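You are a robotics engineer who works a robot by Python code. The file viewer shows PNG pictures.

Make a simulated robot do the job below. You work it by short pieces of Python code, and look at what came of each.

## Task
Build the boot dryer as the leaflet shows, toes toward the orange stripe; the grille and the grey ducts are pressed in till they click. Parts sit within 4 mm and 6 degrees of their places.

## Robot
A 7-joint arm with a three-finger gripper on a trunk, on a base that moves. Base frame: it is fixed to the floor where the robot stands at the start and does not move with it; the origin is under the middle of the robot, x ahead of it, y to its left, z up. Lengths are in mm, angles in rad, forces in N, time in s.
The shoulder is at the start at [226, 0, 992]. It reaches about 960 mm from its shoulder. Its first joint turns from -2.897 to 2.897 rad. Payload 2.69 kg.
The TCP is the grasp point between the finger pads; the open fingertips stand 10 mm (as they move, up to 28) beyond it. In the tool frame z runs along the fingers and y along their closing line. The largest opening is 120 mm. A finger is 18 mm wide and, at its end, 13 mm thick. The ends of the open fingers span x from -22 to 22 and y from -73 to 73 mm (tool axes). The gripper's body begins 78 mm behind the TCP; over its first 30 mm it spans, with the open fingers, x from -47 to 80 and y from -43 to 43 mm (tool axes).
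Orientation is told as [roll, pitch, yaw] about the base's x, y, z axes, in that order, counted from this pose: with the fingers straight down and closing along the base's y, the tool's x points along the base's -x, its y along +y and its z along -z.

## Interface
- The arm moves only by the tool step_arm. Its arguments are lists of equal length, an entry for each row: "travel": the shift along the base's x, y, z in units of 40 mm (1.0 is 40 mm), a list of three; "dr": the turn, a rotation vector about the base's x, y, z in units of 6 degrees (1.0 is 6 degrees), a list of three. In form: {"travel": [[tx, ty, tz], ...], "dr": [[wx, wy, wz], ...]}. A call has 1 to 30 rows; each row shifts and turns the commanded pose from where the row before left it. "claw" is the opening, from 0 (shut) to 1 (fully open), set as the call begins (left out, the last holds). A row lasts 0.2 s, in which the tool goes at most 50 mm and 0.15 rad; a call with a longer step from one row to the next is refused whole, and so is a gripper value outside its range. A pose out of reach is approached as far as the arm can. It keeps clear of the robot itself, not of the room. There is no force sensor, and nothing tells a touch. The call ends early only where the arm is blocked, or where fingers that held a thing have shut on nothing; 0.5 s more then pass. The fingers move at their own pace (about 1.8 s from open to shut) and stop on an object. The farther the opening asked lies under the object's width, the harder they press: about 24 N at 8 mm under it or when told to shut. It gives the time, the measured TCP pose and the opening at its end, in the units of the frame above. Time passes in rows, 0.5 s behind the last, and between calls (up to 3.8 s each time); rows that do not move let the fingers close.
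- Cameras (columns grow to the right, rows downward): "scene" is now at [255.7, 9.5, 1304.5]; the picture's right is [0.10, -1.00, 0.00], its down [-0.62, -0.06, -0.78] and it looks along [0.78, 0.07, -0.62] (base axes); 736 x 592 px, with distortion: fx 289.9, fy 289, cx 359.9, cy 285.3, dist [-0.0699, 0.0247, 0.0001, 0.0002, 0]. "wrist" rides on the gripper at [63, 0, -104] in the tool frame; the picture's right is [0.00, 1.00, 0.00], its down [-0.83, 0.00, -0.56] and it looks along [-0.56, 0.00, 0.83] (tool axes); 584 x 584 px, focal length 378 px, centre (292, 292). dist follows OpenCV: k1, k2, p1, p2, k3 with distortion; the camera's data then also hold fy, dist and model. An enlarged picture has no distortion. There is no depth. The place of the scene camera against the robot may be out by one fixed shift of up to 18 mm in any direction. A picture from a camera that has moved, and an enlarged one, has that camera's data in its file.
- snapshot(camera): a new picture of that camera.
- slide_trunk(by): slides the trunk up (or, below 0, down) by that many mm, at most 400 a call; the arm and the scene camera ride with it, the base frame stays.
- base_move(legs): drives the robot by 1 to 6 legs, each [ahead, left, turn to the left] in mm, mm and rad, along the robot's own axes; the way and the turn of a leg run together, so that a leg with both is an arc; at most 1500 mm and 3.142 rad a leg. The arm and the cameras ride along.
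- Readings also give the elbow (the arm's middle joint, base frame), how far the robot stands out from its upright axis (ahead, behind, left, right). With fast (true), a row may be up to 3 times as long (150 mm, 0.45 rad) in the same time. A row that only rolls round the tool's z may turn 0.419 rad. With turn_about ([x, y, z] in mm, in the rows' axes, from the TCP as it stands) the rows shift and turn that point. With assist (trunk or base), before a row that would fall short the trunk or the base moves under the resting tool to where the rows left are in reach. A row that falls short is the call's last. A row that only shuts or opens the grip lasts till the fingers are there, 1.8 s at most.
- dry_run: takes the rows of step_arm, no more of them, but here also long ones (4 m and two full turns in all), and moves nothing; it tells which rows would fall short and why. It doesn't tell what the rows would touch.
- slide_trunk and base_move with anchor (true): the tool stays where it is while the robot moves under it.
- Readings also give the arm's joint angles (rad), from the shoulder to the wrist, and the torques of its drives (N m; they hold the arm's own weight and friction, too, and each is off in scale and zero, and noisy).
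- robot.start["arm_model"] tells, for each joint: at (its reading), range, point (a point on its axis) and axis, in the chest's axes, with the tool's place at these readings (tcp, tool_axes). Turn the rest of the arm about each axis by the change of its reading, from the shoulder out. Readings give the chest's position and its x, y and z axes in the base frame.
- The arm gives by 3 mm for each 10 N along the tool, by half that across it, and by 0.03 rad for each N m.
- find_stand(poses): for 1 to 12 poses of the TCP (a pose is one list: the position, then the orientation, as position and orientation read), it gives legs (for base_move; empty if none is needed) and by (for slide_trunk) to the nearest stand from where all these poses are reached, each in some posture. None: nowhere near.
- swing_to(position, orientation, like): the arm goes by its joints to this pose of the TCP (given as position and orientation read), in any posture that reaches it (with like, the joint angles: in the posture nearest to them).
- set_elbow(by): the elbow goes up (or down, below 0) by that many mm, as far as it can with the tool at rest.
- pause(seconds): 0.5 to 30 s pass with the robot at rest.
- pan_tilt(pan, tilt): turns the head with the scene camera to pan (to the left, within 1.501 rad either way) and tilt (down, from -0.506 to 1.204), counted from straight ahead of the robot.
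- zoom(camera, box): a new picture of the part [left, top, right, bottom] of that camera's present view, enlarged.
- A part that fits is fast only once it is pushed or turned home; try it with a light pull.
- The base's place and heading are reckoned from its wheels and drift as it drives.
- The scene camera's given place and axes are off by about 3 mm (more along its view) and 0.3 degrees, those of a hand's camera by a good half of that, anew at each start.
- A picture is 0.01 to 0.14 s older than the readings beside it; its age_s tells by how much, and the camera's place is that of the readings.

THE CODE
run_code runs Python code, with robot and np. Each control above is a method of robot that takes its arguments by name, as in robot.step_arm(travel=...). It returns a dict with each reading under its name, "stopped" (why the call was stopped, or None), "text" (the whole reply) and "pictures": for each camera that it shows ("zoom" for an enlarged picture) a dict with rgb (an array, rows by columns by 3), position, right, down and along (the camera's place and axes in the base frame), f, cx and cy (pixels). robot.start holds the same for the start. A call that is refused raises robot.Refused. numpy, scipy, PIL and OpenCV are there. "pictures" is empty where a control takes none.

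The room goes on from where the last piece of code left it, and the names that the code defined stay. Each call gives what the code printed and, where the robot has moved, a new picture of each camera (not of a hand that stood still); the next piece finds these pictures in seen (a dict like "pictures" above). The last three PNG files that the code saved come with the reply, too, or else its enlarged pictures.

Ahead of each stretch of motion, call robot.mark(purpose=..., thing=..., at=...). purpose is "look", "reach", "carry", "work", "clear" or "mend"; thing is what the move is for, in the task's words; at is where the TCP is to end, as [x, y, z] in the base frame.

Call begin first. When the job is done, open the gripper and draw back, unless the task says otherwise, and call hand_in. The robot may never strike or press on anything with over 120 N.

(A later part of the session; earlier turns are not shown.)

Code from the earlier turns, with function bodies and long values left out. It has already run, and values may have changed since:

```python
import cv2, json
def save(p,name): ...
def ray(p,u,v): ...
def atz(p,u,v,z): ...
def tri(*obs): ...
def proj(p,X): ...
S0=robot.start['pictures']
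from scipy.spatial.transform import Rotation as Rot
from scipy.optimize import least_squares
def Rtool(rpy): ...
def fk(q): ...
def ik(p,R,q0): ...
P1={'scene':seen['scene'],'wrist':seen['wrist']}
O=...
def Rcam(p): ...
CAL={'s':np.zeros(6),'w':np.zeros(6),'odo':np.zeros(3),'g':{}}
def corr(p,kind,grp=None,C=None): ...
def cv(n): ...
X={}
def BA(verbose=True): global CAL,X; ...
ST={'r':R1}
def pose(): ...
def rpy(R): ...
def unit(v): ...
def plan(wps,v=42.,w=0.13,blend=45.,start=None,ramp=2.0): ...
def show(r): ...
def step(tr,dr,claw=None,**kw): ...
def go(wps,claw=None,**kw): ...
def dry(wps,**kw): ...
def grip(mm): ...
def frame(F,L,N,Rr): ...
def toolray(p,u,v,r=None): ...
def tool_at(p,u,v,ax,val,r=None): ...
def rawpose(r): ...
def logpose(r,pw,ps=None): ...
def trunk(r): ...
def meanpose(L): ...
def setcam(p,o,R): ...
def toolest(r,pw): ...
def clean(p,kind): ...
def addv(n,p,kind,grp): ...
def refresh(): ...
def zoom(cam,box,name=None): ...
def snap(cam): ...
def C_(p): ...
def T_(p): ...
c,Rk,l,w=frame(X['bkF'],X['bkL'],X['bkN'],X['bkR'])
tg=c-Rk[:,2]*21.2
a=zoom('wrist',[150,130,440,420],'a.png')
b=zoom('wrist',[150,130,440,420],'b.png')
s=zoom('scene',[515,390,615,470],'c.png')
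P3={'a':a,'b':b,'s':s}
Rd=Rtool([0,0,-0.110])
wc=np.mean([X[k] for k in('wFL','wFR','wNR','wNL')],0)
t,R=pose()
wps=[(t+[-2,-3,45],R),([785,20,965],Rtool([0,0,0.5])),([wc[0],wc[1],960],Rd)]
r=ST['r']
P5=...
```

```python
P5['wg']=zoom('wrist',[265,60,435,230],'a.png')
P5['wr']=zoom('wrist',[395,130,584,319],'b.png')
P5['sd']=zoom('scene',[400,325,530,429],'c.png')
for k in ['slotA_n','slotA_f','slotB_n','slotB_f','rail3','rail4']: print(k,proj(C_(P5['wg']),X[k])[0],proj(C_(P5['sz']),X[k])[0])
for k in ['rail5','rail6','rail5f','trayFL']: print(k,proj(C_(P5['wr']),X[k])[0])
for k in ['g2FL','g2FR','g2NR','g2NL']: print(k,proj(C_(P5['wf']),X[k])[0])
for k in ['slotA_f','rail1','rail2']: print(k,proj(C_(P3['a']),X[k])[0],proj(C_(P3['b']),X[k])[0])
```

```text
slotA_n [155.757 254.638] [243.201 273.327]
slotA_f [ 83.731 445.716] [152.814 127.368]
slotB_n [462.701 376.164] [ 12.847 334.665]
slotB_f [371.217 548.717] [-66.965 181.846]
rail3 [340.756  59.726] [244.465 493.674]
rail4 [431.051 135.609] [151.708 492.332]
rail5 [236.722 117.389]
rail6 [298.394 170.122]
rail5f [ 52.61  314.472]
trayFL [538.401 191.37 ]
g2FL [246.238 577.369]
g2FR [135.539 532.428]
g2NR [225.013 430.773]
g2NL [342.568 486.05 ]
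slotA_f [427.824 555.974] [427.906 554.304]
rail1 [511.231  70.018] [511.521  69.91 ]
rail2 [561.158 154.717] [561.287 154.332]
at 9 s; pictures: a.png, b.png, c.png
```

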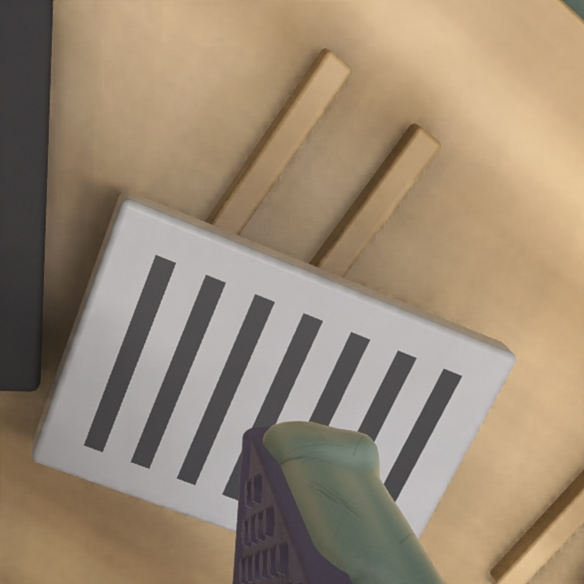

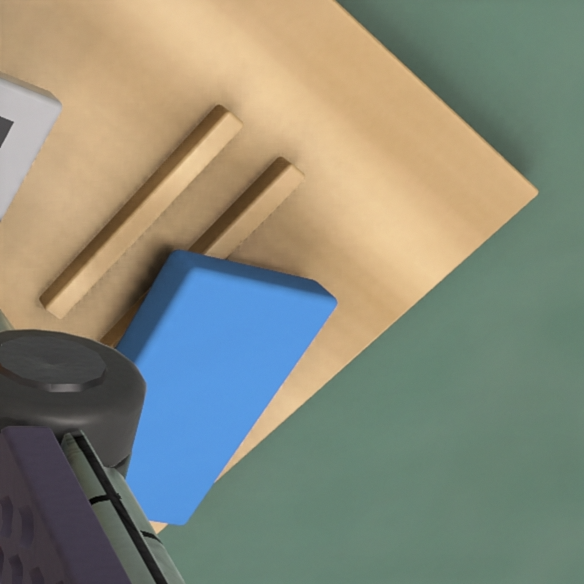

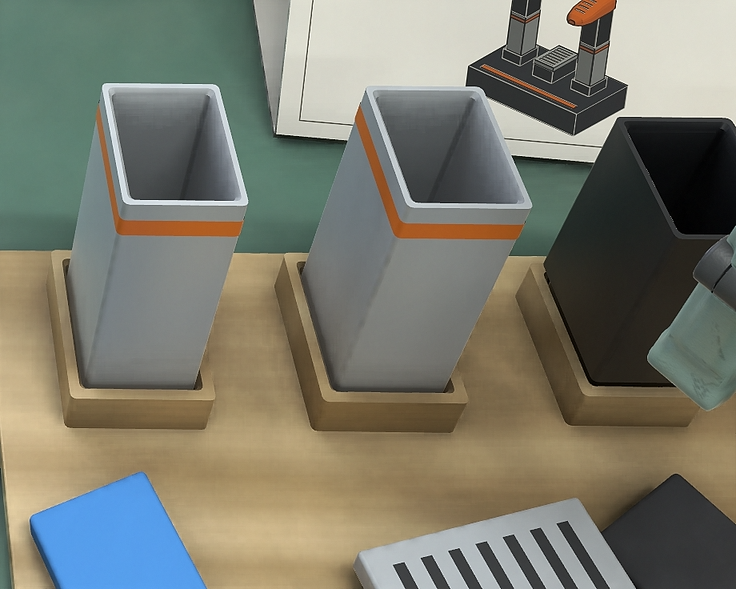

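```python
for k in ('wg','wr','wf','wz'): addv('5'+k,P5[k],'w','w5')
addv('5sd',P5['sd'],'s','s1');addv('5sz',P5['sz'],'s','s1');addv('3a',P3['a'],'w','w3')
def add(v,d):
    for k,uv in d.items(): O.setdefault(k,{})[v]=uv
add('5wg',{'slotA_n':(156,255),'slotA_f':(84,445),'slotB_n':(462,375),'rail3':(340,59),'rail4':(430,135)})
add('5wr',{'rail5':(235,117),'rail6':(297,169),'rail5f':(52,313),'trayFL':(539.5,191)})
add('5wf',{'g2FL':(244,575),'g2FR':(135,531),'g2NR':(225,428.5),'g2NL':(340.5,484)})
add('3a',{'slotA_f':(423,550),'rail1':(505,65),'rail2':(555,149),'bkF':(174,388),'bkL':(380,391)})
add('5sz',{'slotA_n':(246,274),'slotA_f':(155,128),'rail3':(247,494),'rail4':(154,493),'rail2':(577,500),'rail1':(669,502)})
add('5sd',{'g2NR':(534,208),'g2NL':(405,207),'g2FL':(365,86),'g2FR':(483,86.5),'g1FL':(101,83),'g1FR':(217,84),'g1NR':(249,206),'g1NL':(121,205),'b1FL':(616,116),'b1NL':(677,238)})
for k in ('bkN','bkR'): O[k].pop('w2')
O['bkN'].pop('d0');O['bkN'].pop('W1')
add('5wz',{'k2F':(171,496),'k2L':(378,499),'k2N':(393,101),'k2R':(141,87)})
add('5sz',{'k2F':(291,67),'k2N':(441,407),'k2R':(556,303)})
refresh();BA(False)
for k in O:
    if k in X: print(k,X[k].round(1))
print(CAL['g'])
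```

```text
big 5sd g2FR [-3.066  0.064]
  big 5sz rail1 [-2.398 -0.981]
  big s_bk rail2 [2.333 0.963]
  big s_gr rail4 [2.731 1.174]
cost 82.0761911851601 s [-2.511 -5.945  3.588 -0.006 -0.009  0.002] w [ 0.886 -0.083 -0.254 -0.002  0.     0.001] odo [1.387 1.116 0.   ]
slotA_n [766.2   6.9 792.2]
slotA_f [803.1  15.  792.1]
slotB_n [752.6  69.1 791.4]
slotB_f [789.9  77.3 790.9]
rail1 [721.5 -80.2 774.4]
rail2 [722.  -58.7 774.4]
rail3 [723.5  19.1 774.6]
rail4 [724.   41.  774.5]
rail5 [725.9 118.5 774.4]
rail6 [726.5 140.4 774.4]
rail5f [785.1 117.2 774.5]
trayFL [697.9 199.5 768. ]
g1FL [905.4 165.2 893.1]
g1FR [904.5 125.5 893.1]
g1NR [855.2 126.1 892.9]
g1NL [855.7 166.6 893.1]
g2FL [903.5  75.7 893. ]
g2FR [902.4  36.2 893.1]
g2NR [852.8  36.9 893.3]
g2NL [854.   76.6 893. ]
b1NL [851.2 -12.3 879.2]
b1NR [850.5 -51.5 879.1]
b1FL [900.5 -13.7 879.1]
b1FR [899.3 -53.2 879.2]
b2NL [ 849.3 -101.7  879. ]
b2FL [ 898.1 -103.   879.2]
b2FR [ 897.7 -141.9  879.1]
wFL [1131.   445.1  854.3]
wFR [1126.3  393.4  854.2]
wNR [1044.6  401.6  854.2]
wNL [1050.8  453.2  854.2]
lFL [1130.4  536.4  847.1]
lFR [1125.6  487.8  847.1]
lNR [1066.8  492.9  847.1]
lNL [1072.7  541.7  847.1]
rFL [1110.6  353.7  847.2]
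rFR [1105.5  305.6  847.1]
rNR [1046.8  311.6  847.1]
rNL [1052.5  360.1  847.1]
strFR [997.4 308.8 823.3]
strNR [984.7 309.  822.2]
bkF [810.5 -72.2 788.5]
bkL [776.8 -44.9 792.7]
bkN [ 731.3 -101.6  781.8]
bkR [ 764.1 -127.7  779.4]
blNR [755.3 129.1 787.4]
blNL [742.8 169.9 782.7]
blFL [813.  191.7 778.7]
blFR [825.4 150.6 784.4]
k2F [823.7 -33.5 783.6]
k2N [739.1 -31.5 783.8]
k2R [760.7 -69.2 788.5]
{'s0': array([ 0.026, -0.134,  0.178, -0.002, -0.001, -0.001]), 'w0': array([-0.022,  0.137,  0.097,  0.001, -0.   ,  0.   ]), 'w1': array([ 0.084, -0.151, -0.195,  0.   , -0.   ,  0.   ]), 'w2': array([ 0.048, -0.318, -0.447, -0.002,  0.   , -0.   ]), 'w3': array([-0.079,  0.255,  0.266,  0.001, -0.   ,  0.001]), 'w5': array([-0.055,  0.06 ,  0.238, -0.   , -0.001, -0.002])}
at 9 s; pictures: none, as the robot has not moved
```

```python
from scipy.ndimage import map_coordinates,gaussian_filter
from scipy.spatial import ConvexHull
import itertools
def smooth(p):
    if '_sm' not in p: p['_sm']=gaussian_filter(np.asarray(p['rgb'],float),(0.8,0.8,0))
    return p['_sm']
def edgepts(p,a,b,search=6,n=24,trim=0.12,pol=0,minmag=1.5,tol=0.7):
    im=smooth(p);a=np.array(a,float);b=np.array(b,float);e=unit(b-a);nn=np.array([-e[1],e[0]])
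    s=np.arange(-search,search+.01,.25);out=[]
    for t in np.linspace(trim,1-trim,n):
        c=a+(b-a)*t;q=c+s[:,None]*nn
        if q.min()<1 or q[:,0].max()>im.shape[1]-2 or q[:,1].max()>im.shape[0]-2: continue
        v=np.stack([map_coordinates(im[...,k],[q[:,1],q[:,0]],order=1) for k in range(3)],1)
        g=gaussian_filter(np.gradient(v,.25,axis=0),(2,0))
        m=np.linalg.norm(g,axis=1) if pol==0 else pol*g.sum(1)/1.73
        i=int(m.argmax())
        if m[i]>minmag and 1<i<len(s)-2: out.append((t,s[i],m[i]))
    if len(out)<5: return np.zeros((0,2))
    o=np.array(out);best=None
    for i,j in itertools.combinations(range(len(o)),2):
        k=(o[j,1]-o[i,1])/(o[j,0]-o[i,0])
        if abs(k)>1.5*search: continue
        inl=np.abs(o[:,1]-o[i,1]-k*(o[:,0]-o[i,0]))<tol
        if best is None or inl.sum()>best.sum():best=inl
    if best is None or best.sum()<5: return np.zeros((0,2))
    o=o[best];return a+(b-a)*o[:,:1]+o[:,1:2]*nn
SG=np.array(list(itertools.product([-1,1],[-1,1],[-1,1])))
def boxv(c,R,dims,r):
    # c = centre of top face, R z axis points down into the box
    return c+R@np.array([0,0,dims[2]/2])+(SG*(np.array(dims)/2-r))@R.T
def rays(p,uv):
    d=np.c_[(uv[:,0]-p['cx'])/p['f'],(uv[:,1]-p['cy'])/p['f'],np.ones(len(uv))]@np.stack([p['right'],p['down'],p['along']]);return d/np.linalg.norm(d,axis=1)[:,None]
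def linedist(p,uv,A,B,cen):
    d=rays(p,uv);n=np.cross(d,unit(B-A));n/=np.linalg.norm(n,axis=1)[:,None];n*=np.sign(n@(A-cen))[:,None];return n@(p['position']-A)
def fitbox(pics,c,R,dims,r=1.5,freedims=False,search=(8,4,3),skip=(),draw=None,sig=(5,5,5,.1,.1,.1)):
    c0=np.array(c,float);Ra=R;d0=np.array(dims,float);x=np.zeros(9)
    un=lambda x:(c0+x[:3],Rot.from_rotvec(x[3:6]).as_matrix()@Ra,d0+x[6:9])
    for sr in search:
        c,R,dims=un(x);vs=boxv(c,R,dims,r);cen=vs.mean(0);E=[]
        for pi,p in enumerate(pics):
            uv=proj(p,vs);h=ConvexHull(uv).vertices;cc=uv.mean(0)
            for i,j in zip(h,np.roll(h,-1)):
                if np.linalg.norm(vs[i]-vs[j])<14 or (pi,min(i,j),max(i,j)) in skip: continue
                e=unit(uv[j]-uv[i]);nn=np.array([-e[1],e[0]]);nn*=np.sign(nn@(uv[i]-cc))
                off=lambda k:nn*r*p['f']/((vs[k]-p['position'])@p['along'])
                q=edgepts(p,uv[i]+off(i),uv[j]+off(j),sr)
                if len(q):E.append((pi,i,j,q))
        def f(x,sp=False):
            c,R,dims=un(x);vs=boxv(c,R,dims,r);cen=vs.mean(0)
            o=[(linedist(pics[pi],q,vs[i],vs[j],cen)-r) for pi,i,j,q in E]
            if sp:return o
            return np.concatenate([np.concatenate(o)/.3,x[:6]/np.array(sig),x[6:]/(3 if freedims is True else 1e-3 if freedims is False else np.array(freedims))])
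        x=least_squares(f,x,loss='soft_l1').x
    print('  edges',[(pi,int(min(i,j)),int(max(i,j)),len(q),round(float(o.mean()),2)) for (pi,i,j,q),o in zip(E,f(x,True))])
    c,R,dims=un(x)
    if draw:
        ims=[]
        for pi,p in enumerate(pics):
            im=np.ascontiguousarray(p['rgb']).astype(np.uint8).copy();drawbox(im,p,c,R,dims)
            for k,i,j,q in E:
                if k==pi:
                    for u in q: cv2.circle(im,(int(u[0]*16),int(u[1]*16)),24,(255,0,0),-1,cv2.LINE_AA,4)
            ims.append(im[:584])
        save(np.concatenate(ims,1),draw)
    return c,R,dims
def line(im,a,b,col=(0,255,0)): cv2.line(im,(int(a[0]*16),int(a[1]*16)),(int(b[0]*16),int(b[1]*16)),col,1,cv2.LINE_AA,4)
def drawbox(im,p,c,R,dims,col=(0,255,0)):
    uv=proj(p,boxv(c,R,dims,0))
    for i,j in itertools.combinations(range(8),2):
        if np.abs(SG[i]-SG[j]).sum()==2: line(im,uv[i],uv[j],col)
c2,Rk2,_,_=frame(X['k2F'],X['k2F']+X['k2N']-X['k2R'],X['k2N'],X['k2R'])
c2,Rk2,d=fitbox([cv('5wz'),cv('5sz')],c2,Rk2,[74,44,10],freedims=True,draw='a.png');print(c2,rpy(Rk2),d,boxv(c2,Rk2,d,1.5)[:,2].min()-1.5)
c,Rk,_,_=frame(X['bkF'],X['bkL'],X['bkN'],X['bkR'])
c,Rk,d=fitbox([cv(n) for n in('w_bk','s_bk','d0','W1','w2','3a')],c,Rk,[74,44,10],freedims=True);print(c,rpy(Rk),d,boxv(c,Rk,d,1.5)[:,2].min()-1.5)
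cb,Rb,_,_=frame(X['blFR'],X['blFL'],X['blNL'],X['blNR'])
cb,Rb,d=fitbox([cv(n) for n in('w_bl','s_gr','d0','5wr')],cb,Rb,[74,44,10],freedims=True,draw='b.png');print(cb,rpy(Rb),d,boxv(cb,Rb,d,1.5)[:,2].min()-1.5)
ch,Rh,d=fitbox([T_(P3['b'])],[-1,0,24],np.eye(3),[74,44,10]);print('in hand',ch,Rot.from_matrix(Rh).as_rotvec())
```

```text
edges [(0, 2, 6, 24, -0.0), (0, 0, 2, 24, -0.03), (0, 0, 4, 24, -0.01), (0, 5, 7, 24, -0.02), (1, 3, 7, 14, 0.0), (1, 0, 2, 22, 0.03), (1, 0, 4, 24, 0.01), (1, 5, 7, 10, 0.04)]
[781.323 -32.587 784.604] [-0.114  0.065  0.515] [73.273 43.689 13.339] 766.766851130794
  edges [(0, 3, 7, 22, 0.02), (0, 1, 3, 24, -0.19), (0, 0, 4, 24, 0.1), (1, 3, 7, 18, 0.01), (1, 0, 4, 24, -0.03), (1, 4, 6, 24, -0.26), (2, 3, 7, 20, 0.03), (2, 0, 2, 24, 0.43), (2, 0, 4, 24, -0.03), (2, 5, 7, 24, -0.24), (3, 0, 4, 24, 0.04), (3, 5, 7, 18, -0.06), (3, 3, 7, 19, 0.04), (3, 0, 2, 24, 0.16), (4, 2, 6, 24, -0.03), (4, 0, 2, 24, -0.16), (4, 0, 4, 24, -0.02), (4, 5, 7, 24, 0.27), (5, 2, 6, 23, -0.03), (5, 0, 2, 24, -0.07), (5, 0, 4, 24, -0.05), (5, 5, 7, 24, 0.24)]
[770.415 -86.584 786.59 ] [ 0.095 -0.135  0.877] [73.527 43.875 10.689] 769.3374697641759
  edges [(0, 5, 7, 23, 0.14), (0, 2, 6, 24, -0.2), (0, 0, 2, 24, -0.11), (0, 1, 5, 10, 0.29), (1, 0, 2, 24, -0.02), (1, 0, 4, 24, 0.03), (1, 5, 7, 24, 0.02), (1, 3, 7, 5, -0.06), (2, 5, 7, 21, -0.19), (2, 2, 6, 21, 0.41), (2, 0, 2, 24, 0.26), (2, 1, 5, 15, -1.26), (3, 1, 5, 12, 0.23), (3, 5, 7, 23, -0.05), (3, 2, 6, 23, -0.09), (3, 0, 2, 8, -0.12)]
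[784.005 160.518 784.125] [-0.131  0.041  0.306] [73.794 43.865 10.486] 769.6276035714238
  edges [(0, 2, 6, 16, -0.01), (0, 0, 2, 24, 0.01), (0, 0, 4, 22, -0.01), (0, 5, 7, 24, 0.0)]
in hand [ 0.202 -0.478 22.405] [-0.01  -0.008  0.001]
at 9 s; pictures: a.png
```

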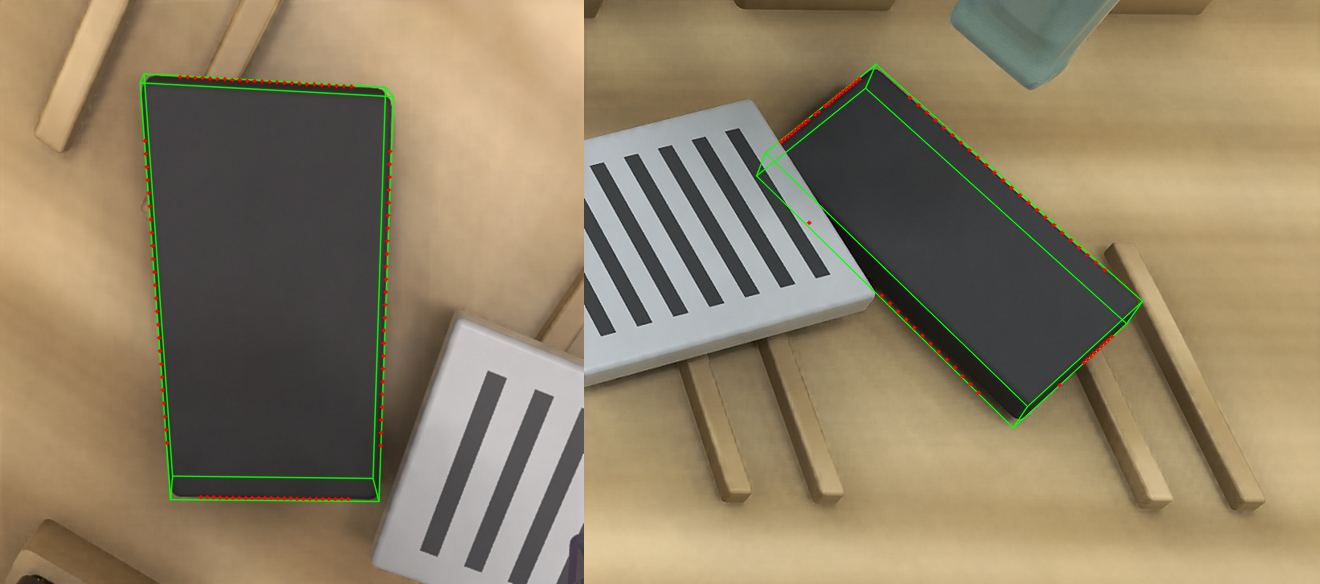

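```python
for z in (25,26,27,28):
    print(z,[atz(T_(P5['wf']),*uv,z)[:2].round(1) for uv in [(159,160),(163,243),(346,91),(339,185),(338,224),(332,303)]])
c2,Rk2,_,_=frame(X['k2F'],X['k2F']+X['k2N']-X['k2R'],X['k2N'],X['k2R']);print(c2,rpy(Rk2))
c2,Rk2,d=fitbox([cv('5wz'),cv('5sz')],c2,Rk2,[73.8,44,10.3],skip=[(1,3,7)],sig=(2,2,2,.02,.02,.02));print(c2,rpy(Rk2),d,boxv(c2,Rk2,d,1.5)[:,2].min()-1.5)
Rg=np.stack([np.cross(Rk2[:,0],Rk2[:,2]),Rk2[:,0],Rk2[:,2]],1);print(rpy(Rg),Rg[:,2])
t,R=pose()
wps=[([779,-18,900],Rtool([0,0,1.6])),(c2-Rg[:,2]*52,Rg)]
dry(wps)
robot.mark(purpose='mend',thing='black pad',at=(c2-Rg[:,2]*14).tolist())
r=go(wps,claw=85/120)
P6={'w':zoom('wrist',[120,70,470,420],'a.png'),'s':zoom('scene',[470,350,630,478],'b.png')};logpose(r,P6['w'],P6['s'])
t,R=toolest(r,P6['w'])
ch,Rh,d=fitbox([T_(P6['w'])],R.T@(c2-t),R.T@Rk2,[73.8,44,10.3],draw='c.png');print('pred',R.T@(c2-t),'in hand',ch,Rot.from_matrix(Rh).as_euler('zyx'))
```

```text
25 [array([  9.5, -16.4]), array([ -7.7, -16.8]), array([22.2, 16.5]), array([ 4.6, 16.4]), array([-3.4, 16.7]), array([-21.5,  16.7])]
26 [array([  9. , -16.6]), array([ -8.2, -16.9]), array([21.8, 16.6]), array([ 4.2, 16.5]), array([-4. , 16.9]), array([-22.1,  16.8])]
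27 [array([  8.6, -16.7]), array([ -8.8, -17.1]), array([21.5, 16.7]), array([ 3.7, 16.7]), array([-4.5, 17. ]), array([-22.8,  16.9])]
28 [array([  8.2, -16.8]), array([ -9.3, -17.2]), array([21.2, 16.9]), array([ 3.3, 16.8]), array([-5. , 17.1]), array([-23.5,  17. ])]
[781.366 -32.503 783.673] [-0.108  0.067  0.515]
  edges [(0, 2, 6, 24, -0.07), (0, 0, 2, 24, 0.01), (0, 0, 4, 24, -0.11), (0, 5, 7, 24, -0.05), (1, 0, 2, 24, -0.07), (1, 0, 4, 24, 0.04), (1, 5, 7, 21, -0.01)]
[781.3   -32.607 783.972] [-0.133  0.07   0.514] [73.8 44.  10.3] 768.5706776217444
[0.071 0.133 2.094] [ 0.005 -0.15  -0.989]
14 rows every row is in reach
t 12.1 pos [781.5, -24.2, 834.4] ori [0.07, 0.131, 2.091] open 85.4 stop None 
  q [1.796, 1.677, -1.393, 2.253, 1.625, -1.689, -1.733] tq [0.54, 12.9, 9.31, -1.72, -0.32, 0.05, 0.03] elb [430.8, -87.2, 1036.0] chest [417.0, 273.3, 991.3]
  edges [(0, 0, 2, 24, -0.01), (0, 1, 5, 24, 0.01), (0, 4, 6, 24, -0.01), (0, 2, 6, 24, 0.02)]
pred [ 0.788  0.249 51.207] in hand [-0.885  0.531 52.365] [ 1.568 -0.041  0.013]
at 12 s; pictures: scene, wrist, a.png, b.png, c.png
```

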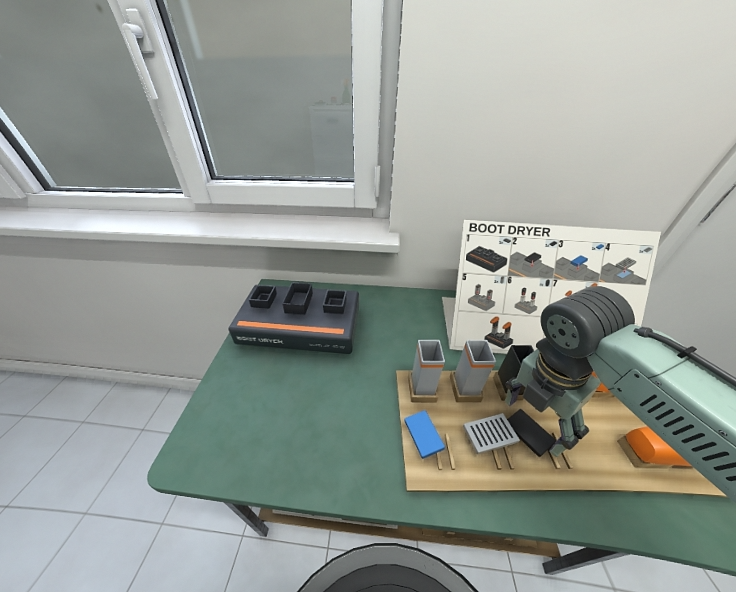

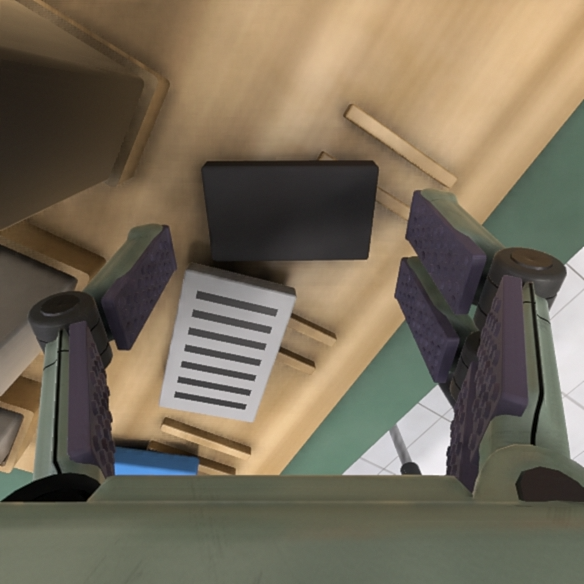

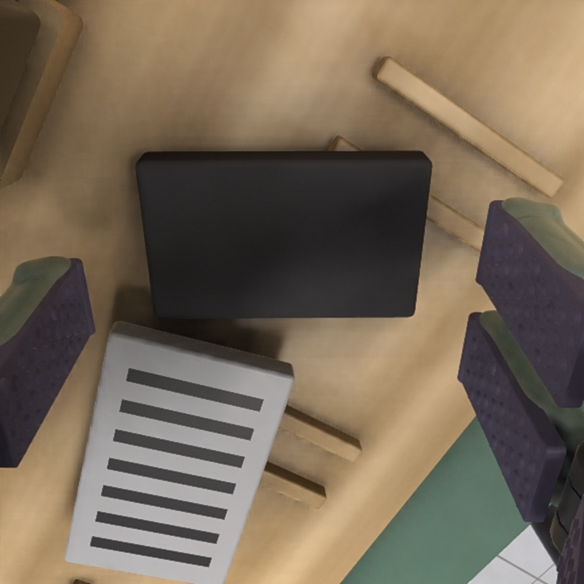

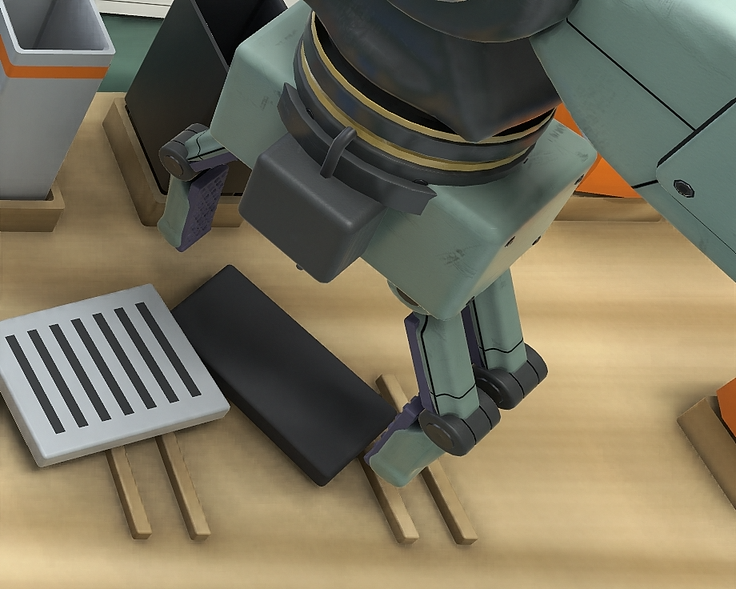

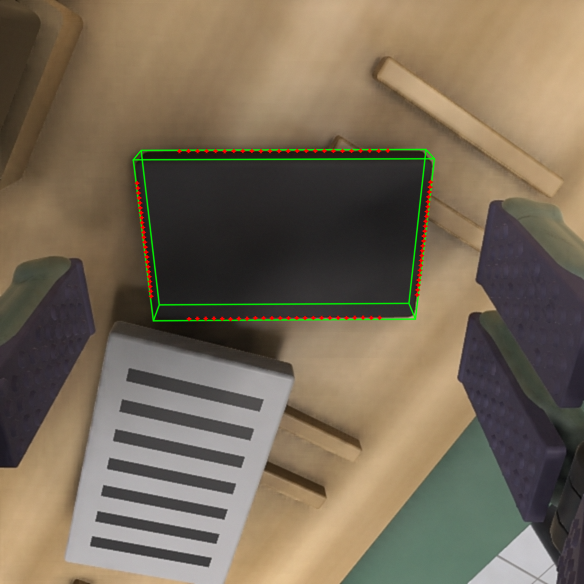

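```python
for z in (19,20,21,22):
    print(z,[atz(T_(P6['w']),*uv,z)[:2].round(1) for uv in [(82,260),(95,331),(490,202),(476,280),(469,313),(458,377)]])
t,R=pose()
r=go([(t+R@(ch-[0,0,14.0]),None)],v=18)
r=grip(67)
b=zoom('wrist',[120,100,470,450],'a.png');s=zoom('scene',[490,385,610,481],'b.png');logpose(r,b,s)
P7={'w':b,'s':s}
ch,Rh,d=fitbox([T_(b)],[0,0,14],Rh,[73.8,44,10.3],draw='c.png');print('in hand',ch,Rot.from_matrix(Rh).as_euler('zyx'))
```

```text
19 [array([  9.4, -41.8]), array([ -7.8, -42. ]), array([22.2, 41.6]), array([ 5.1, 41.8]), array([-2.9, 41.6]), array([-20.1,  41.8])]
20 [array([  9. , -42.2]), array([ -8.4, -42.3]), array([21.8, 42. ]), array([ 4.6, 42.1]), array([-3.5, 41.9]), array([-20.8,  42.1])]
21 [array([  8.5, -42.5]), array([ -9. , -42.7]), array([21.5, 42.3]), array([ 4.1, 42.4]), array([-4. , 42.2]), array([-21.5,  42.5])]
22 [array([  8.1, -42.9]), array([ -9.6, -43. ]), array([21.1, 42.6]), array([ 3.7, 42.7]), array([-4.6, 42.6]), array([-22.2,  42.8])]
t 13.2 pos [778.9, -30.7, 796.8] ori [0.068, 0.131, 2.088] open 85.4 stop None 
  q [1.806, 1.637, -1.489, 2.264, 1.534, -1.639, -1.735] tq [-0.33, 12.88, 8.98, -1.28, -0.24, -0.03, 0.06] elb [429.0, -87.9, 1021.4] chest [417.0, 273.2, 991.8]
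t 14.3 pos [779.0, -30.6, 797.3] ori [0.068, 0.133, 2.089] open 74.0 stop None 
  q [1.806, 1.639, -1.487, 2.264, 1.534, -1.639, -1.735] tq [0.14, 13.5, 8.8, -0.84, -0.32, -0.03, 0.01] elb [429.0, -87.9, 1021.4] chest [417.0, 273.3, 991.8]
  edges [(0, 0, 2, 21, -0.01), (0, 1, 5, 24, 0.01), (0, 4, 6, 19, -0.01), (0, 2, 6, 24, 0.01)]
in hand [ 0.213 -0.253 14.129] [ 1.565 -0.04   0.011]
at 14 s; pictures: scene, wrist, a.png, b.png, c.png
```

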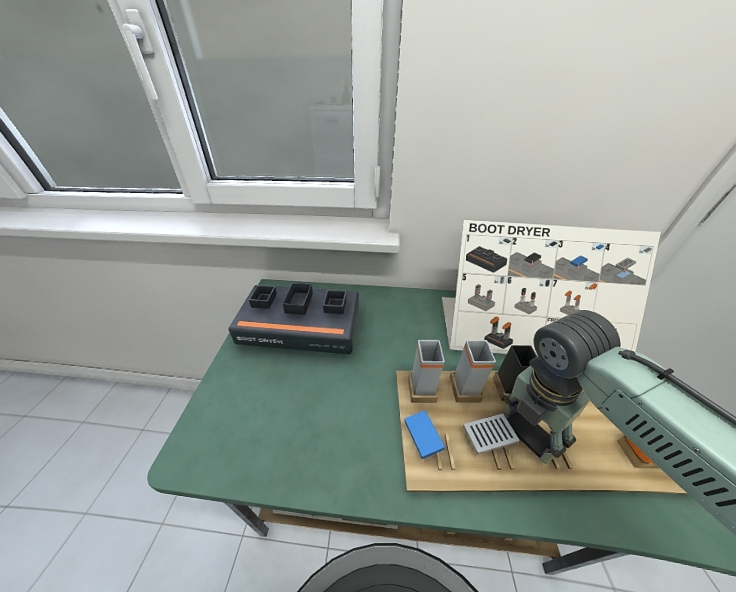

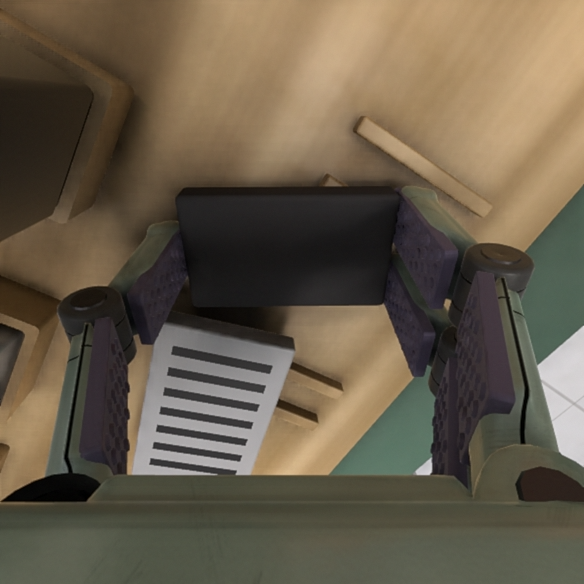

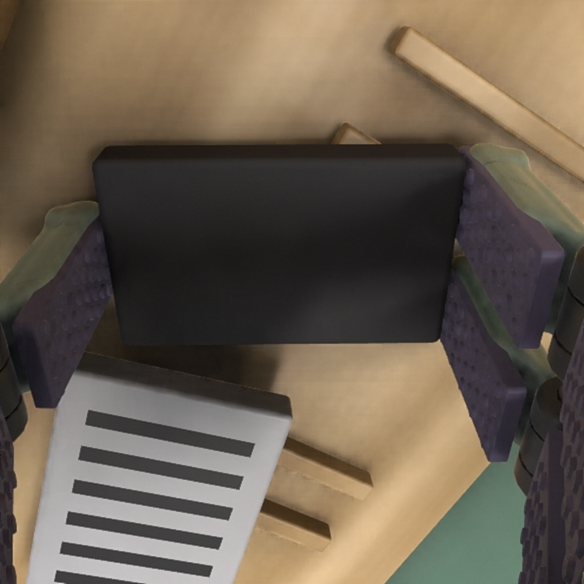

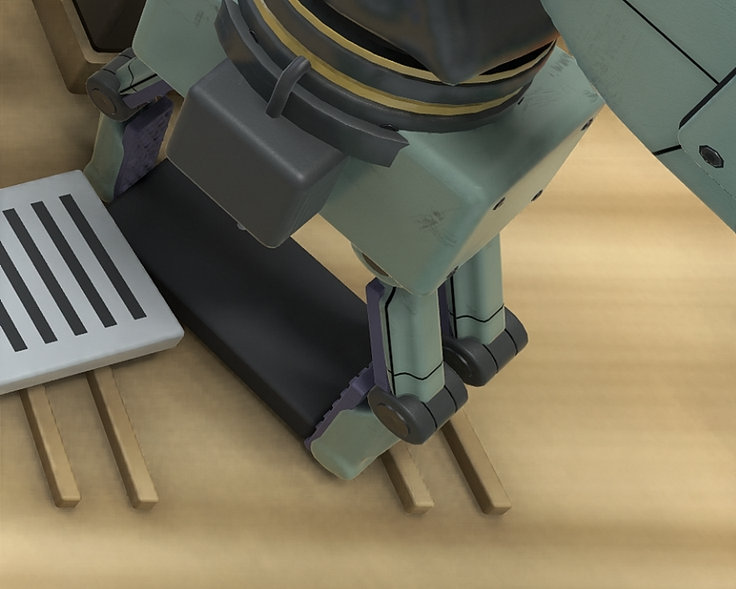

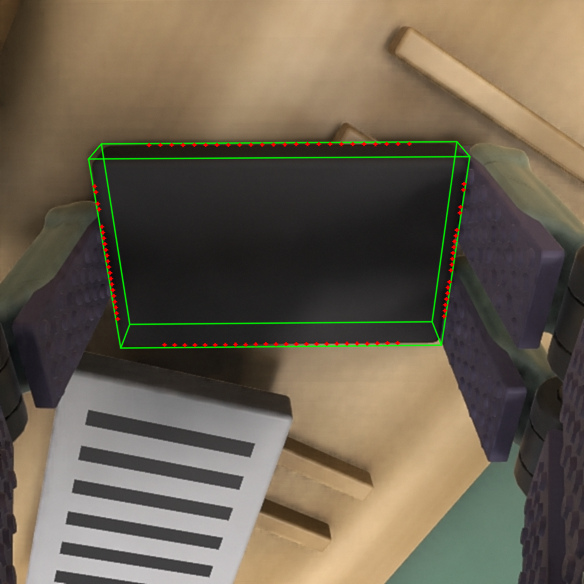

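```python
Rd90=Rtool([0,0,-0.110+np.pi/2])
wc=np.mean([X[k] for k in('wFL','wFR','wNR','wNL')],0);print(wc)
t,R=pose()
wps=[(t+[-3,-9,40],R),([785,30,955],Rtool([0,0.02,1.85])),([900,200,965],Rtool([0,0,1.65])),([1062,320,940],Rd90)]
dry(wps,blend=[20,60,80],v=38)
robot.mark(purpose='carry',thing='black pad',at=[wc[0],wc[1],wc[2]+23])
r=go(wps,blend=[20,60,80],v=38)
P8={'w':snap('wrist'),'wc':zoom('wrist',[150,230,400,480],'a.png'),'wh':zoom('wrist',[120,100,470,450],'b.png'),'s':zoom('scene',[240,215,400,343],'c.png')}
logpose(r,P8['w'],P8['s'])
```

```text
[1088.162  423.331  854.219]
17 rows every row is in reach
t 18.1 pos [1063.5, 320.8, 940.4] ori [0.001, 0.002, 1.469] open 74.0 stop None 
  q [0.571, 1.918, -1.466, 1.475, 1.911, -1.703, -0.628] tq [0.64, 17.48, 9.75, -2.68, -0.15, 0.09, -0.05] elb [800.4, 77.9, 1119.0] chest [417.0, 273.3, 991.7]
at 18 s; pictures: scene, wrist, a.png, b.png, c.png
```

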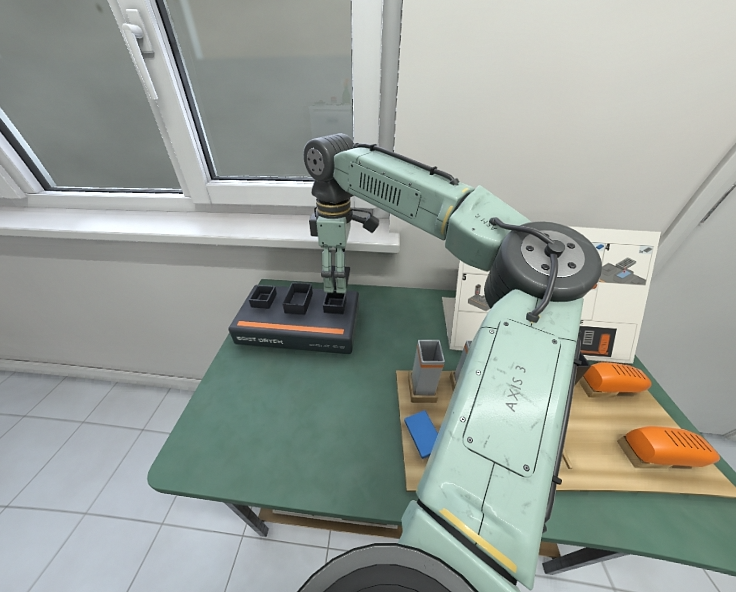

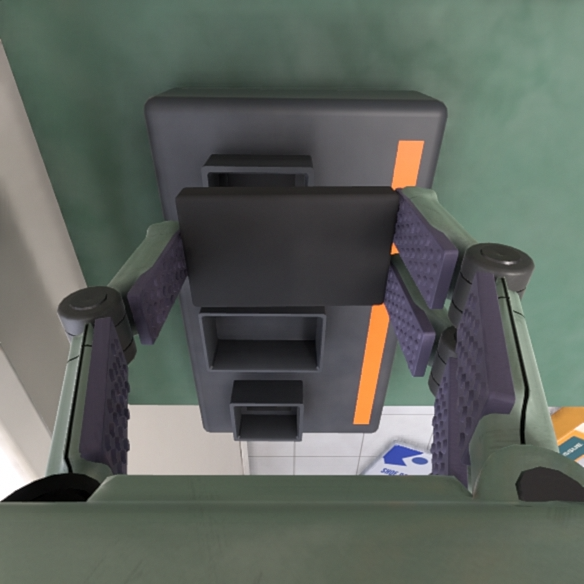

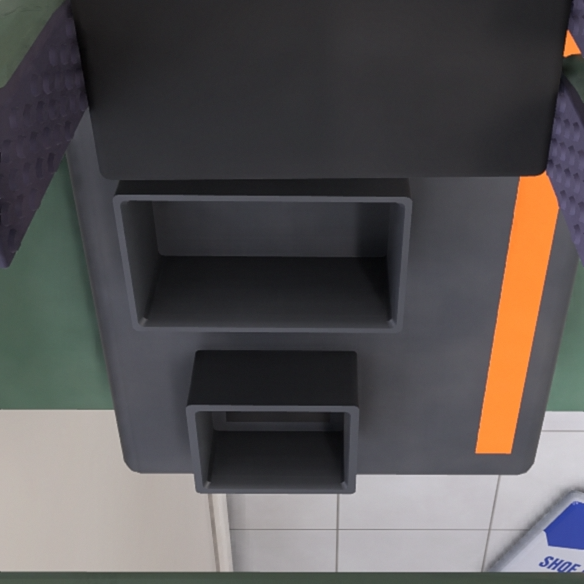

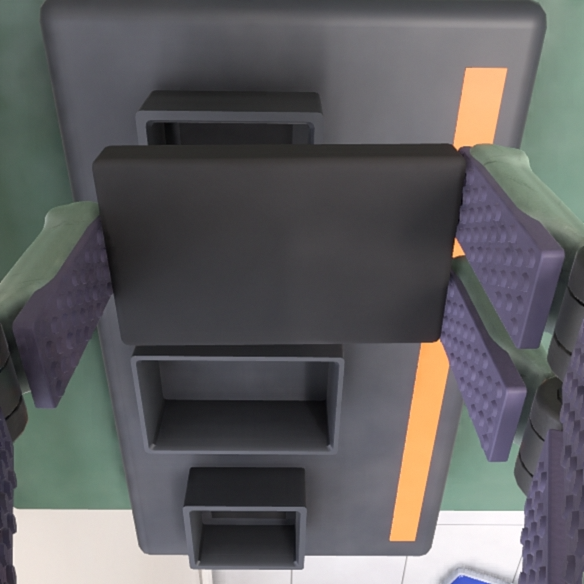

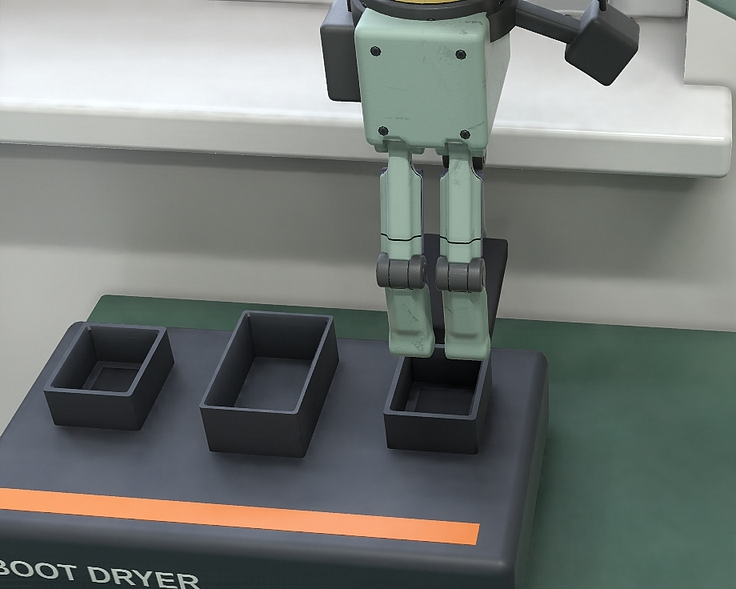

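```python
addv('8c',P8['wc'],'w','w8');addv('8h',P8['wh'],'w','w8');addv('8s',P8['s'],'s','s1');addv('6w',P6['w'],'w','w6')
add('8c',{'wFR':(112,194),'wNR':(413,197),'wNL':(402,333),'wFL':(134,331),'lFR':(185.5,405),'lNR':(359.5,406),'lNL':(355.5,493),'lFL':(196,493),'strFL':(475.5,453),'strNL':(511,453.5)})
add('8h',{'strFR':(465.5,68),'strNR':(507.5,68.5),'rFR':(135,110),'rNR':(323,112)})
add('6w',{'slotA_f':(129,368),'slotA_n':(263.5,400),'slotB_f':(90,546),'slotB_n':(210,567)})
for k in ['wFR','wNR','wNL','wFL','lFR','lNL']: print(k,proj(cv('8c'),X[k])[0],O[k]['8c'])
refresh();BA(False)
for k in O:
    if k in X and k[0] in 'wlrs' and k[:4] not in('rail',): print(k,X[k].round(1))
def rect(c,R,L,W): return np.array([c+R@np.array([sx*L/2,sy*W/2,0]) for sx,sy in((1,1),(1,-1),(-1,-1),(-1,1))])
def fitrim(pics,c,R,L,W,wall,free=(1e-3,1e-3,.5),sig=(5,5,5,1e-4,1e-4,.1),search=(3,2.5),draw=None,use=None,quiet=False):
    c0=np.array(c,float);Ra=R;d0=np.array([L,W,wall],float);x=np.zeros(9)
    un=lambda x:(c0+x[:3],Rot.from_rotvec(x[3:6]).as_matrix()@Ra,d0+x[6:9])
    def geo(x):
        c,R,d=un(x);return c,[rect(c,R,d[0],d[1]),rect(c,R,d[0]-2*d[2],d[1]-2*d[2])]
    for sr in search:
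        c,G=geo(x);E=[]
        for pi,p in enumerate(pics):
            cc=proj(p,c)[0]
            for g in(0,1):
                uv=proj(p,G[g])
                for i in range(4):
                    if use and not use(pi,g,i): continue
                    j=(i+1)%4;e=unit(uv[j]-uv[i]);s=np.sign(np.array([-e[1],e[0]])@(uv[i]-cc))
                    q=edgepts(p,uv[i],uv[j],sr,pol=(0 if g==0 else s),minmag=1.2,tol=.6)
                    if len(q)>=7:E.append((pi,g,i,j,q))
        def f(x,sp=False):
            c,G=geo(x);o=[linedist(pics[pi],q,G[g][i],G[g][j],c) for pi,g,i,j,q in E]
            if sp:return o
            return np.concatenate([np.concatenate(o)/.3/3,x[:6]/np.array(sig),x[6:]/np.array(free)])
        x=least_squares(f,x,loss='soft_l1',f_scale=.5,x_scale=np.r_[sig,free]).x
    if not quiet: print('  edges',[(pi,g,i,len(q),round(float(o.mean()),2)) for (pi,g,i,j,q),o in zip(E,f(x,True))])
    if draw:
        c,G=geo(x);ims=[]
        for pi,p in enumerate(pics):
            im=(255*(np.asarray(p['rgb'])/255.)**.7).astype(np.uint8).copy()
            for g in G:
                uv=proj(p,g)
                for i in range(4): line(im,uv[i],uv[(i+1)%4])
            for k,g,i,j,q in E:
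                if k==pi:
                    for u in q: cv2.circle(im,(int(u[0]*16),int(u[1]*16)),18,(255,0,0),-1,cv2.LINE_AA,4)
            ims.append(im[:584])
        save(np.concatenate(ims,1),draw)
    return un(x)
cen=lambda pre:np.mean([X[pre+k] for k in('FL','FR','NR','NL')],0)
wc,Rw,dw=fitrim([cv('8c'),cv('s_dr'),cv('8s')],cen('w'),Rd,82,52,2.5,free=(3,3,1),draw='a.png');print(wc,rpy(Rw),dw)
lc,Rl,dl=fitrim([cv('8c'),cv('s_dr'),cv('8s')],cen('l'),Rd,59,49,3,free=(3,3,1),draw='b.png');print(lc,rpy(Rl),dl)
rc,Rr,dr_=fitrim([cv('8h'),cv('s_dr'),cv('k0')],cen('r'),Rd,59,49,3,free=(3,3,1));print(rc,rpy(Rr),dr_)
ch,Rh,d=fitbox([T_(P8['wh'])],ch,Rh,[74,44,10.3],search=(3,2));print('in hand',ch,Rot.from_matrix(Rh).as_euler('zyx'))
print(CAL['g']['w8'])
```

```text
wFR [118.481 190.281] (112, 194)
wNR [423.549 190.225] (413, 197)
wNL [409.653 328.741] (402, 333)
wFL [142.775 328.552] (134, 331)
lFR [189.793 402.625] (185.5, 405)
lNL [360.049 491.085] (355.5, 493)
  big 5sd g2FR [-3.116  0.082]
  big 5sz rail1 [-2.456 -0.964]
  big s_du g1NR [2.446 0.522]
  big s_gr rail4 [2.747 1.165]
cost 91.26248139992688 s [-4.215 -6.801  1.688 -0.007 -0.007  0.003] w [ 1.328 -0.858 -1.12  -0.002 -0.001  0.002] odo [ 0.34   1.128 -0.   ]
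slotA_n [765.5   7.  791.5]
slotA_f [802.5  15.1 791.5]
slotB_n [751.9  69.4 790.9]
slotB_f [789.1  77.6 790.9]
wFL [1134.1  446.6  852.6]
wFR [1128.6  394.5  852.7]
wNR [1047.   403.3  852.7]
wNL [1052.9  455.   852.8]
lFL [1132.8  538.1  845.8]
lFR [1127.5  489.2  845.9]
lNR [1068.9  494.9  845.9]
lNL [1074.4  543.5  845.9]
rFL [1112.6  354.7  845.9]
rFR [1107.2  306.2  845.9]
rNR [1048.9  312.5  845.7]
rNL [1054.3  361.2  845.9]
strFR [999.4 309.7 821.4]
strNR [985.6 310.3 821.3]
  edges [(0, 0, 0, 24, 0.21), (0, 0, 1, 24, 0.31), (0, 0, 2, 24, 0.11), (0, 0, 3, 24, -0.13), (0, 1, 0, 24, 0.16), (0, 1, 1, 24, 0.22), (0, 1, 2, 24, 0.07), (0, 1, 3, 24, -0.21), (1, 0, 0, 20, 0.12), (1, 0, 1, 24, 0.03), (1, 0, 2, 24, -0.12), (1, 0, 3, 8, 0.07), (1, 1, 0, 24, 0.11), (1, 1, 1, 24, -0.15), (1, 1, 2, 24, -0.23), (1, 1, 3, 24, 0.03), (2, 0, 0, 24, -0.52), (2, 0, 1, 24, -0.06), (2, 0, 2, 17, -0.75), (2, 1, 0, 24, -0.59), (2, 1, 1, 24, -0.26), (2, 1, 2, 24, 0.44), (2, 1, 3, 24, 0.22)]
[1090.988  425.31   852.427] [ 0.     0.    -0.111] [81.842 51.982  1.863]
  edges [(0, 0, 0, 24, 0.21), (0, 0, 1, 24, 0.34), (0, 0, 2, 22, 0.01), (0, 0, 3, 24, -0.31), (0, 1, 0, 24, 0.13), (0, 1, 1, 24, 0.22), (0, 1, 2, 24, -0.05), (0, 1, 3, 19, -0.41), (1, 0, 0, 24, 0.15), (1, 0, 1, 24, 0.08), (1, 0, 2, 24, -0.15), (1, 0, 3, 24, -0.04), (1, 1, 0, 24, 0.12), (1, 1, 1, 24, 0.01), (1, 1, 2, 24, -0.17), (1, 1, 3, 24, -0.03), (2, 0, 0, 24, -0.54), (2, 0, 1, 24, -0.19), (2, 0, 3, 11, 0.38), (2, 1, 0, 24, -0.6), (2, 1, 1, 24, -0.32), (2, 1, 2, 24, 0.54), (2, 1, 3, 24, 0.35)]
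[1101.218  516.862  845.898] [-0.     0.    -0.111] [58.665 48.799  2.857]
  edges [(0, 0, 1, 21, 0.5), (0, 1, 1, 24, -0.14), (1, 0, 0, 24, -0.03), (1, 0, 1, 24, -0.1), (1, 0, 2, 24, -0.1), (1, 0, 3, 24, -0.04), (1, 1, 0, 24, 0.03), (1, 1, 1, 19, -0.06), (1, 1, 2, 24, 0.03), (1, 1, 3, 24, 0.08), (2, 0, 0, 24, -0.03), (2, 0, 1, 24, -0.05), (2, 0, 2, 24, 0.03), (2, 0, 3, 24, -0.06), (2, 1, 0, 24, 0.01), (2, 1, 1, 24, 0.02), (2, 1, 2, 24, 0.04), (2, 1, 3, 24, 0.0)]
[1079.591  333.834  846.737] [-0.     0.    -0.111] [58.538 48.885  2.987]
  edges [(0, 0, 2, 23, 0.0), (0, 4, 6, 18, -0.0)]
in hand [ 0.212  0.067 14.204] [ 1.566 -0.031  0.01 ]
[-0.143 -0.027 -0.068 -0.    -0.     0.001]
at 18 s; pictures: none, as the robot has not moved
```

```python
ch,Rh,d=fitbox([T_(P7['w'])],ch,Rh,[74,44,10.3]);print('in hand',ch,Rot.from_matrix(Rh).as_euler('zyx'))
Rt=Rtool([0,0,-0.111+np.pi/2-0.005])@Rot.from_euler('y',0.015).as_matrix()
tg=wc+[0,0,10.3+12]-Rt@ch
r=go([([1086,400,918],Rt),(tg,Rt)],v=30,blend=20)
P9={'w':zoom('wrist',[120,80,470,430],'a.png'),'s':zoom('scene',[245,235,365,331],'b.png')};logpose(r,P9['w'],P9['s'])
t,R=toolest(r,P9['w']);print('tg',tg,'est',t,'pred well in tool',R.T@(wc-t))
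cw,Rw_,_=fitrim([C_(P9['w'])],wc,Rd,*dw,sig=(3,3,.7,1e-4,1e-4,.05),free=(1e-3,)*3,search=(5,3),draw='c.png');print(cw,rpy(Rw_),'in tool',R.T@(cw-t))
ch,Rh,d=fitbox([T_(P9['w'])],ch,Rh,[74,44,10.3],search=(3,2),sig=(1,1,1,.02,.02,.02));print('pad in tool',ch,'world',t+R@(ch+Rh[:,2]*10),rpy(R@Rh))
```

```text
edges [(0, 0, 2, 21, -0.01), (0, 1, 5, 24, 0.02), (0, 4, 6, 20, -0.01), (0, 2, 6, 24, 0.02)]
in hand [ 1.263  0.159 14.005] [ 1.567 -0.046  0.013]
t 19.8 pos [1092.2, 426.3, 889.6] ori [-0.002, 0.013, 1.451] open 74.0 stop None 
  q [0.29, 1.85, -1.573, 1.312, 1.833, -1.649, -0.524] tq [0.53, 19.32, 9.9, -2.52, -0.02, 0.14, 0.06] elb [850.1, 161.8, 1090.1] chest [417.1, 273.0, 992.1]
tg [1091.316  426.755  888.712] est [1092.257  426.474  889.532] pred well in tool [ 0.836  1.207 37.115]
  edges [(0, 0, 1, 24, -0.0), (0, 1, 1, 24, -0.0)]
[1091.071  426.175  852.438] [-0.     0.    -0.111] in tool [-0.033  1.226 37.093]
  edges [(0, 0, 2, 24, -0.02), (0, 1, 5, 24, 0.02), (0, 4, 6, 18, -0.02), (0, 2, 6, 22, 0.03)]
pad in tool [ 1.235  0.104 14.128] world [1092.194  425.421  865.427] [ 0.036 -0.014 -0.115]
at 20 s; pictures: scene, wrist, a.png, b.png, c.png
```

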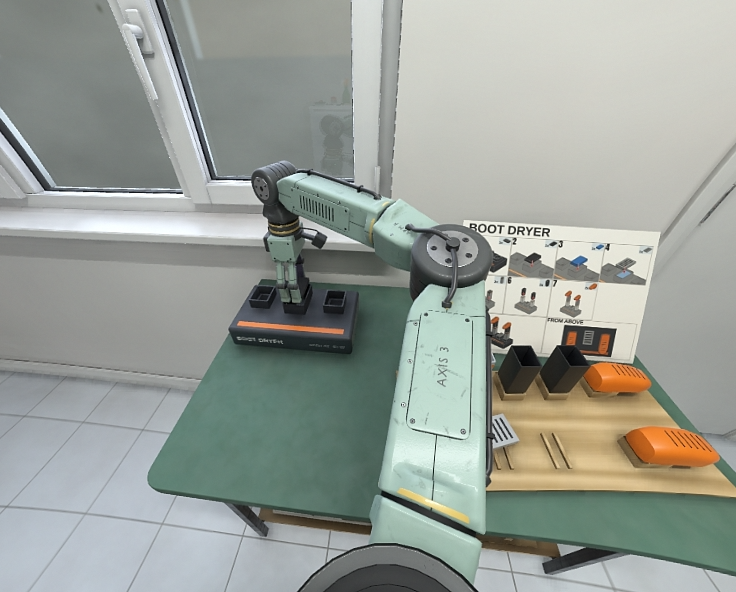

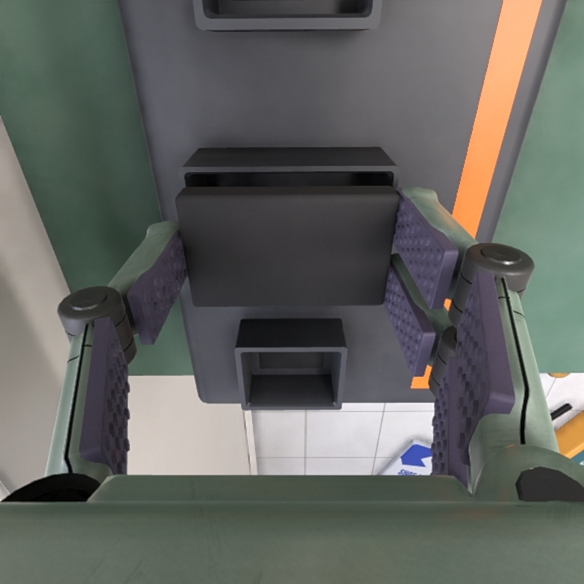

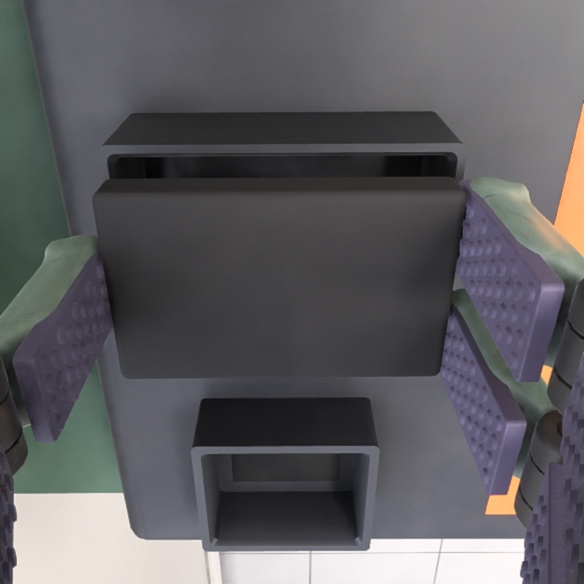

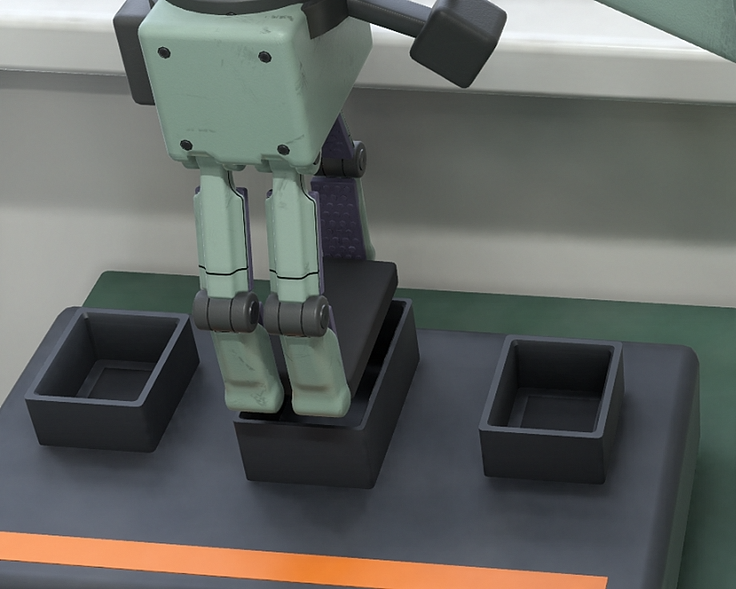

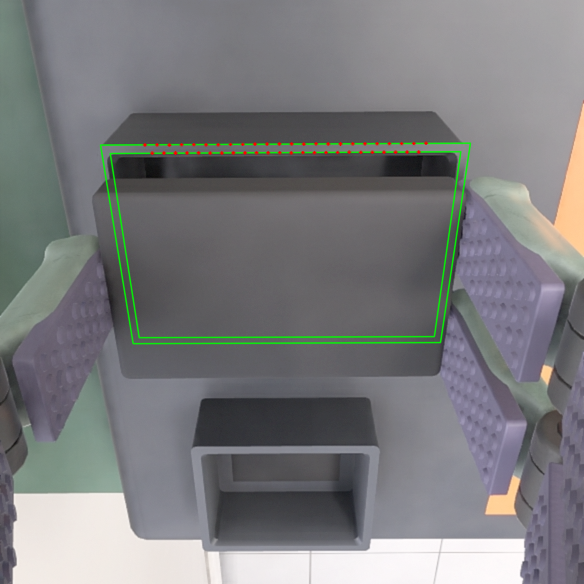

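```python
t,R=pose()
r=go([(t+[-0.6,0.7,-13.6],Rot.from_rotvec([-0.012,0.006,0.003]).as_matrix()@R)],v=8)
a=zoom('wrist',[120,80,470,430],'a.png');s=zoom('scene',[245,235,365,331],'b.png');logpose(r,a,s)
P10={'w':a,'s':s}
```

```text
t 20.8 pos [1091.0, 426.5, 879.1] ori [0.0, 0.016, 1.448] open 74.0 stop None 
  q [0.288, 1.843, -1.595, 1.321, 1.831, -1.63, -0.517] tq [-2.02, 14.99, 6.86, 0.11, 0.73, -0.09, -0.06] elb [849.6, 161.2, 1084.8] chest [417.5, 272.5, 992.6]
at 21 s; pictures: scene, wrist, a.png, b.png
```

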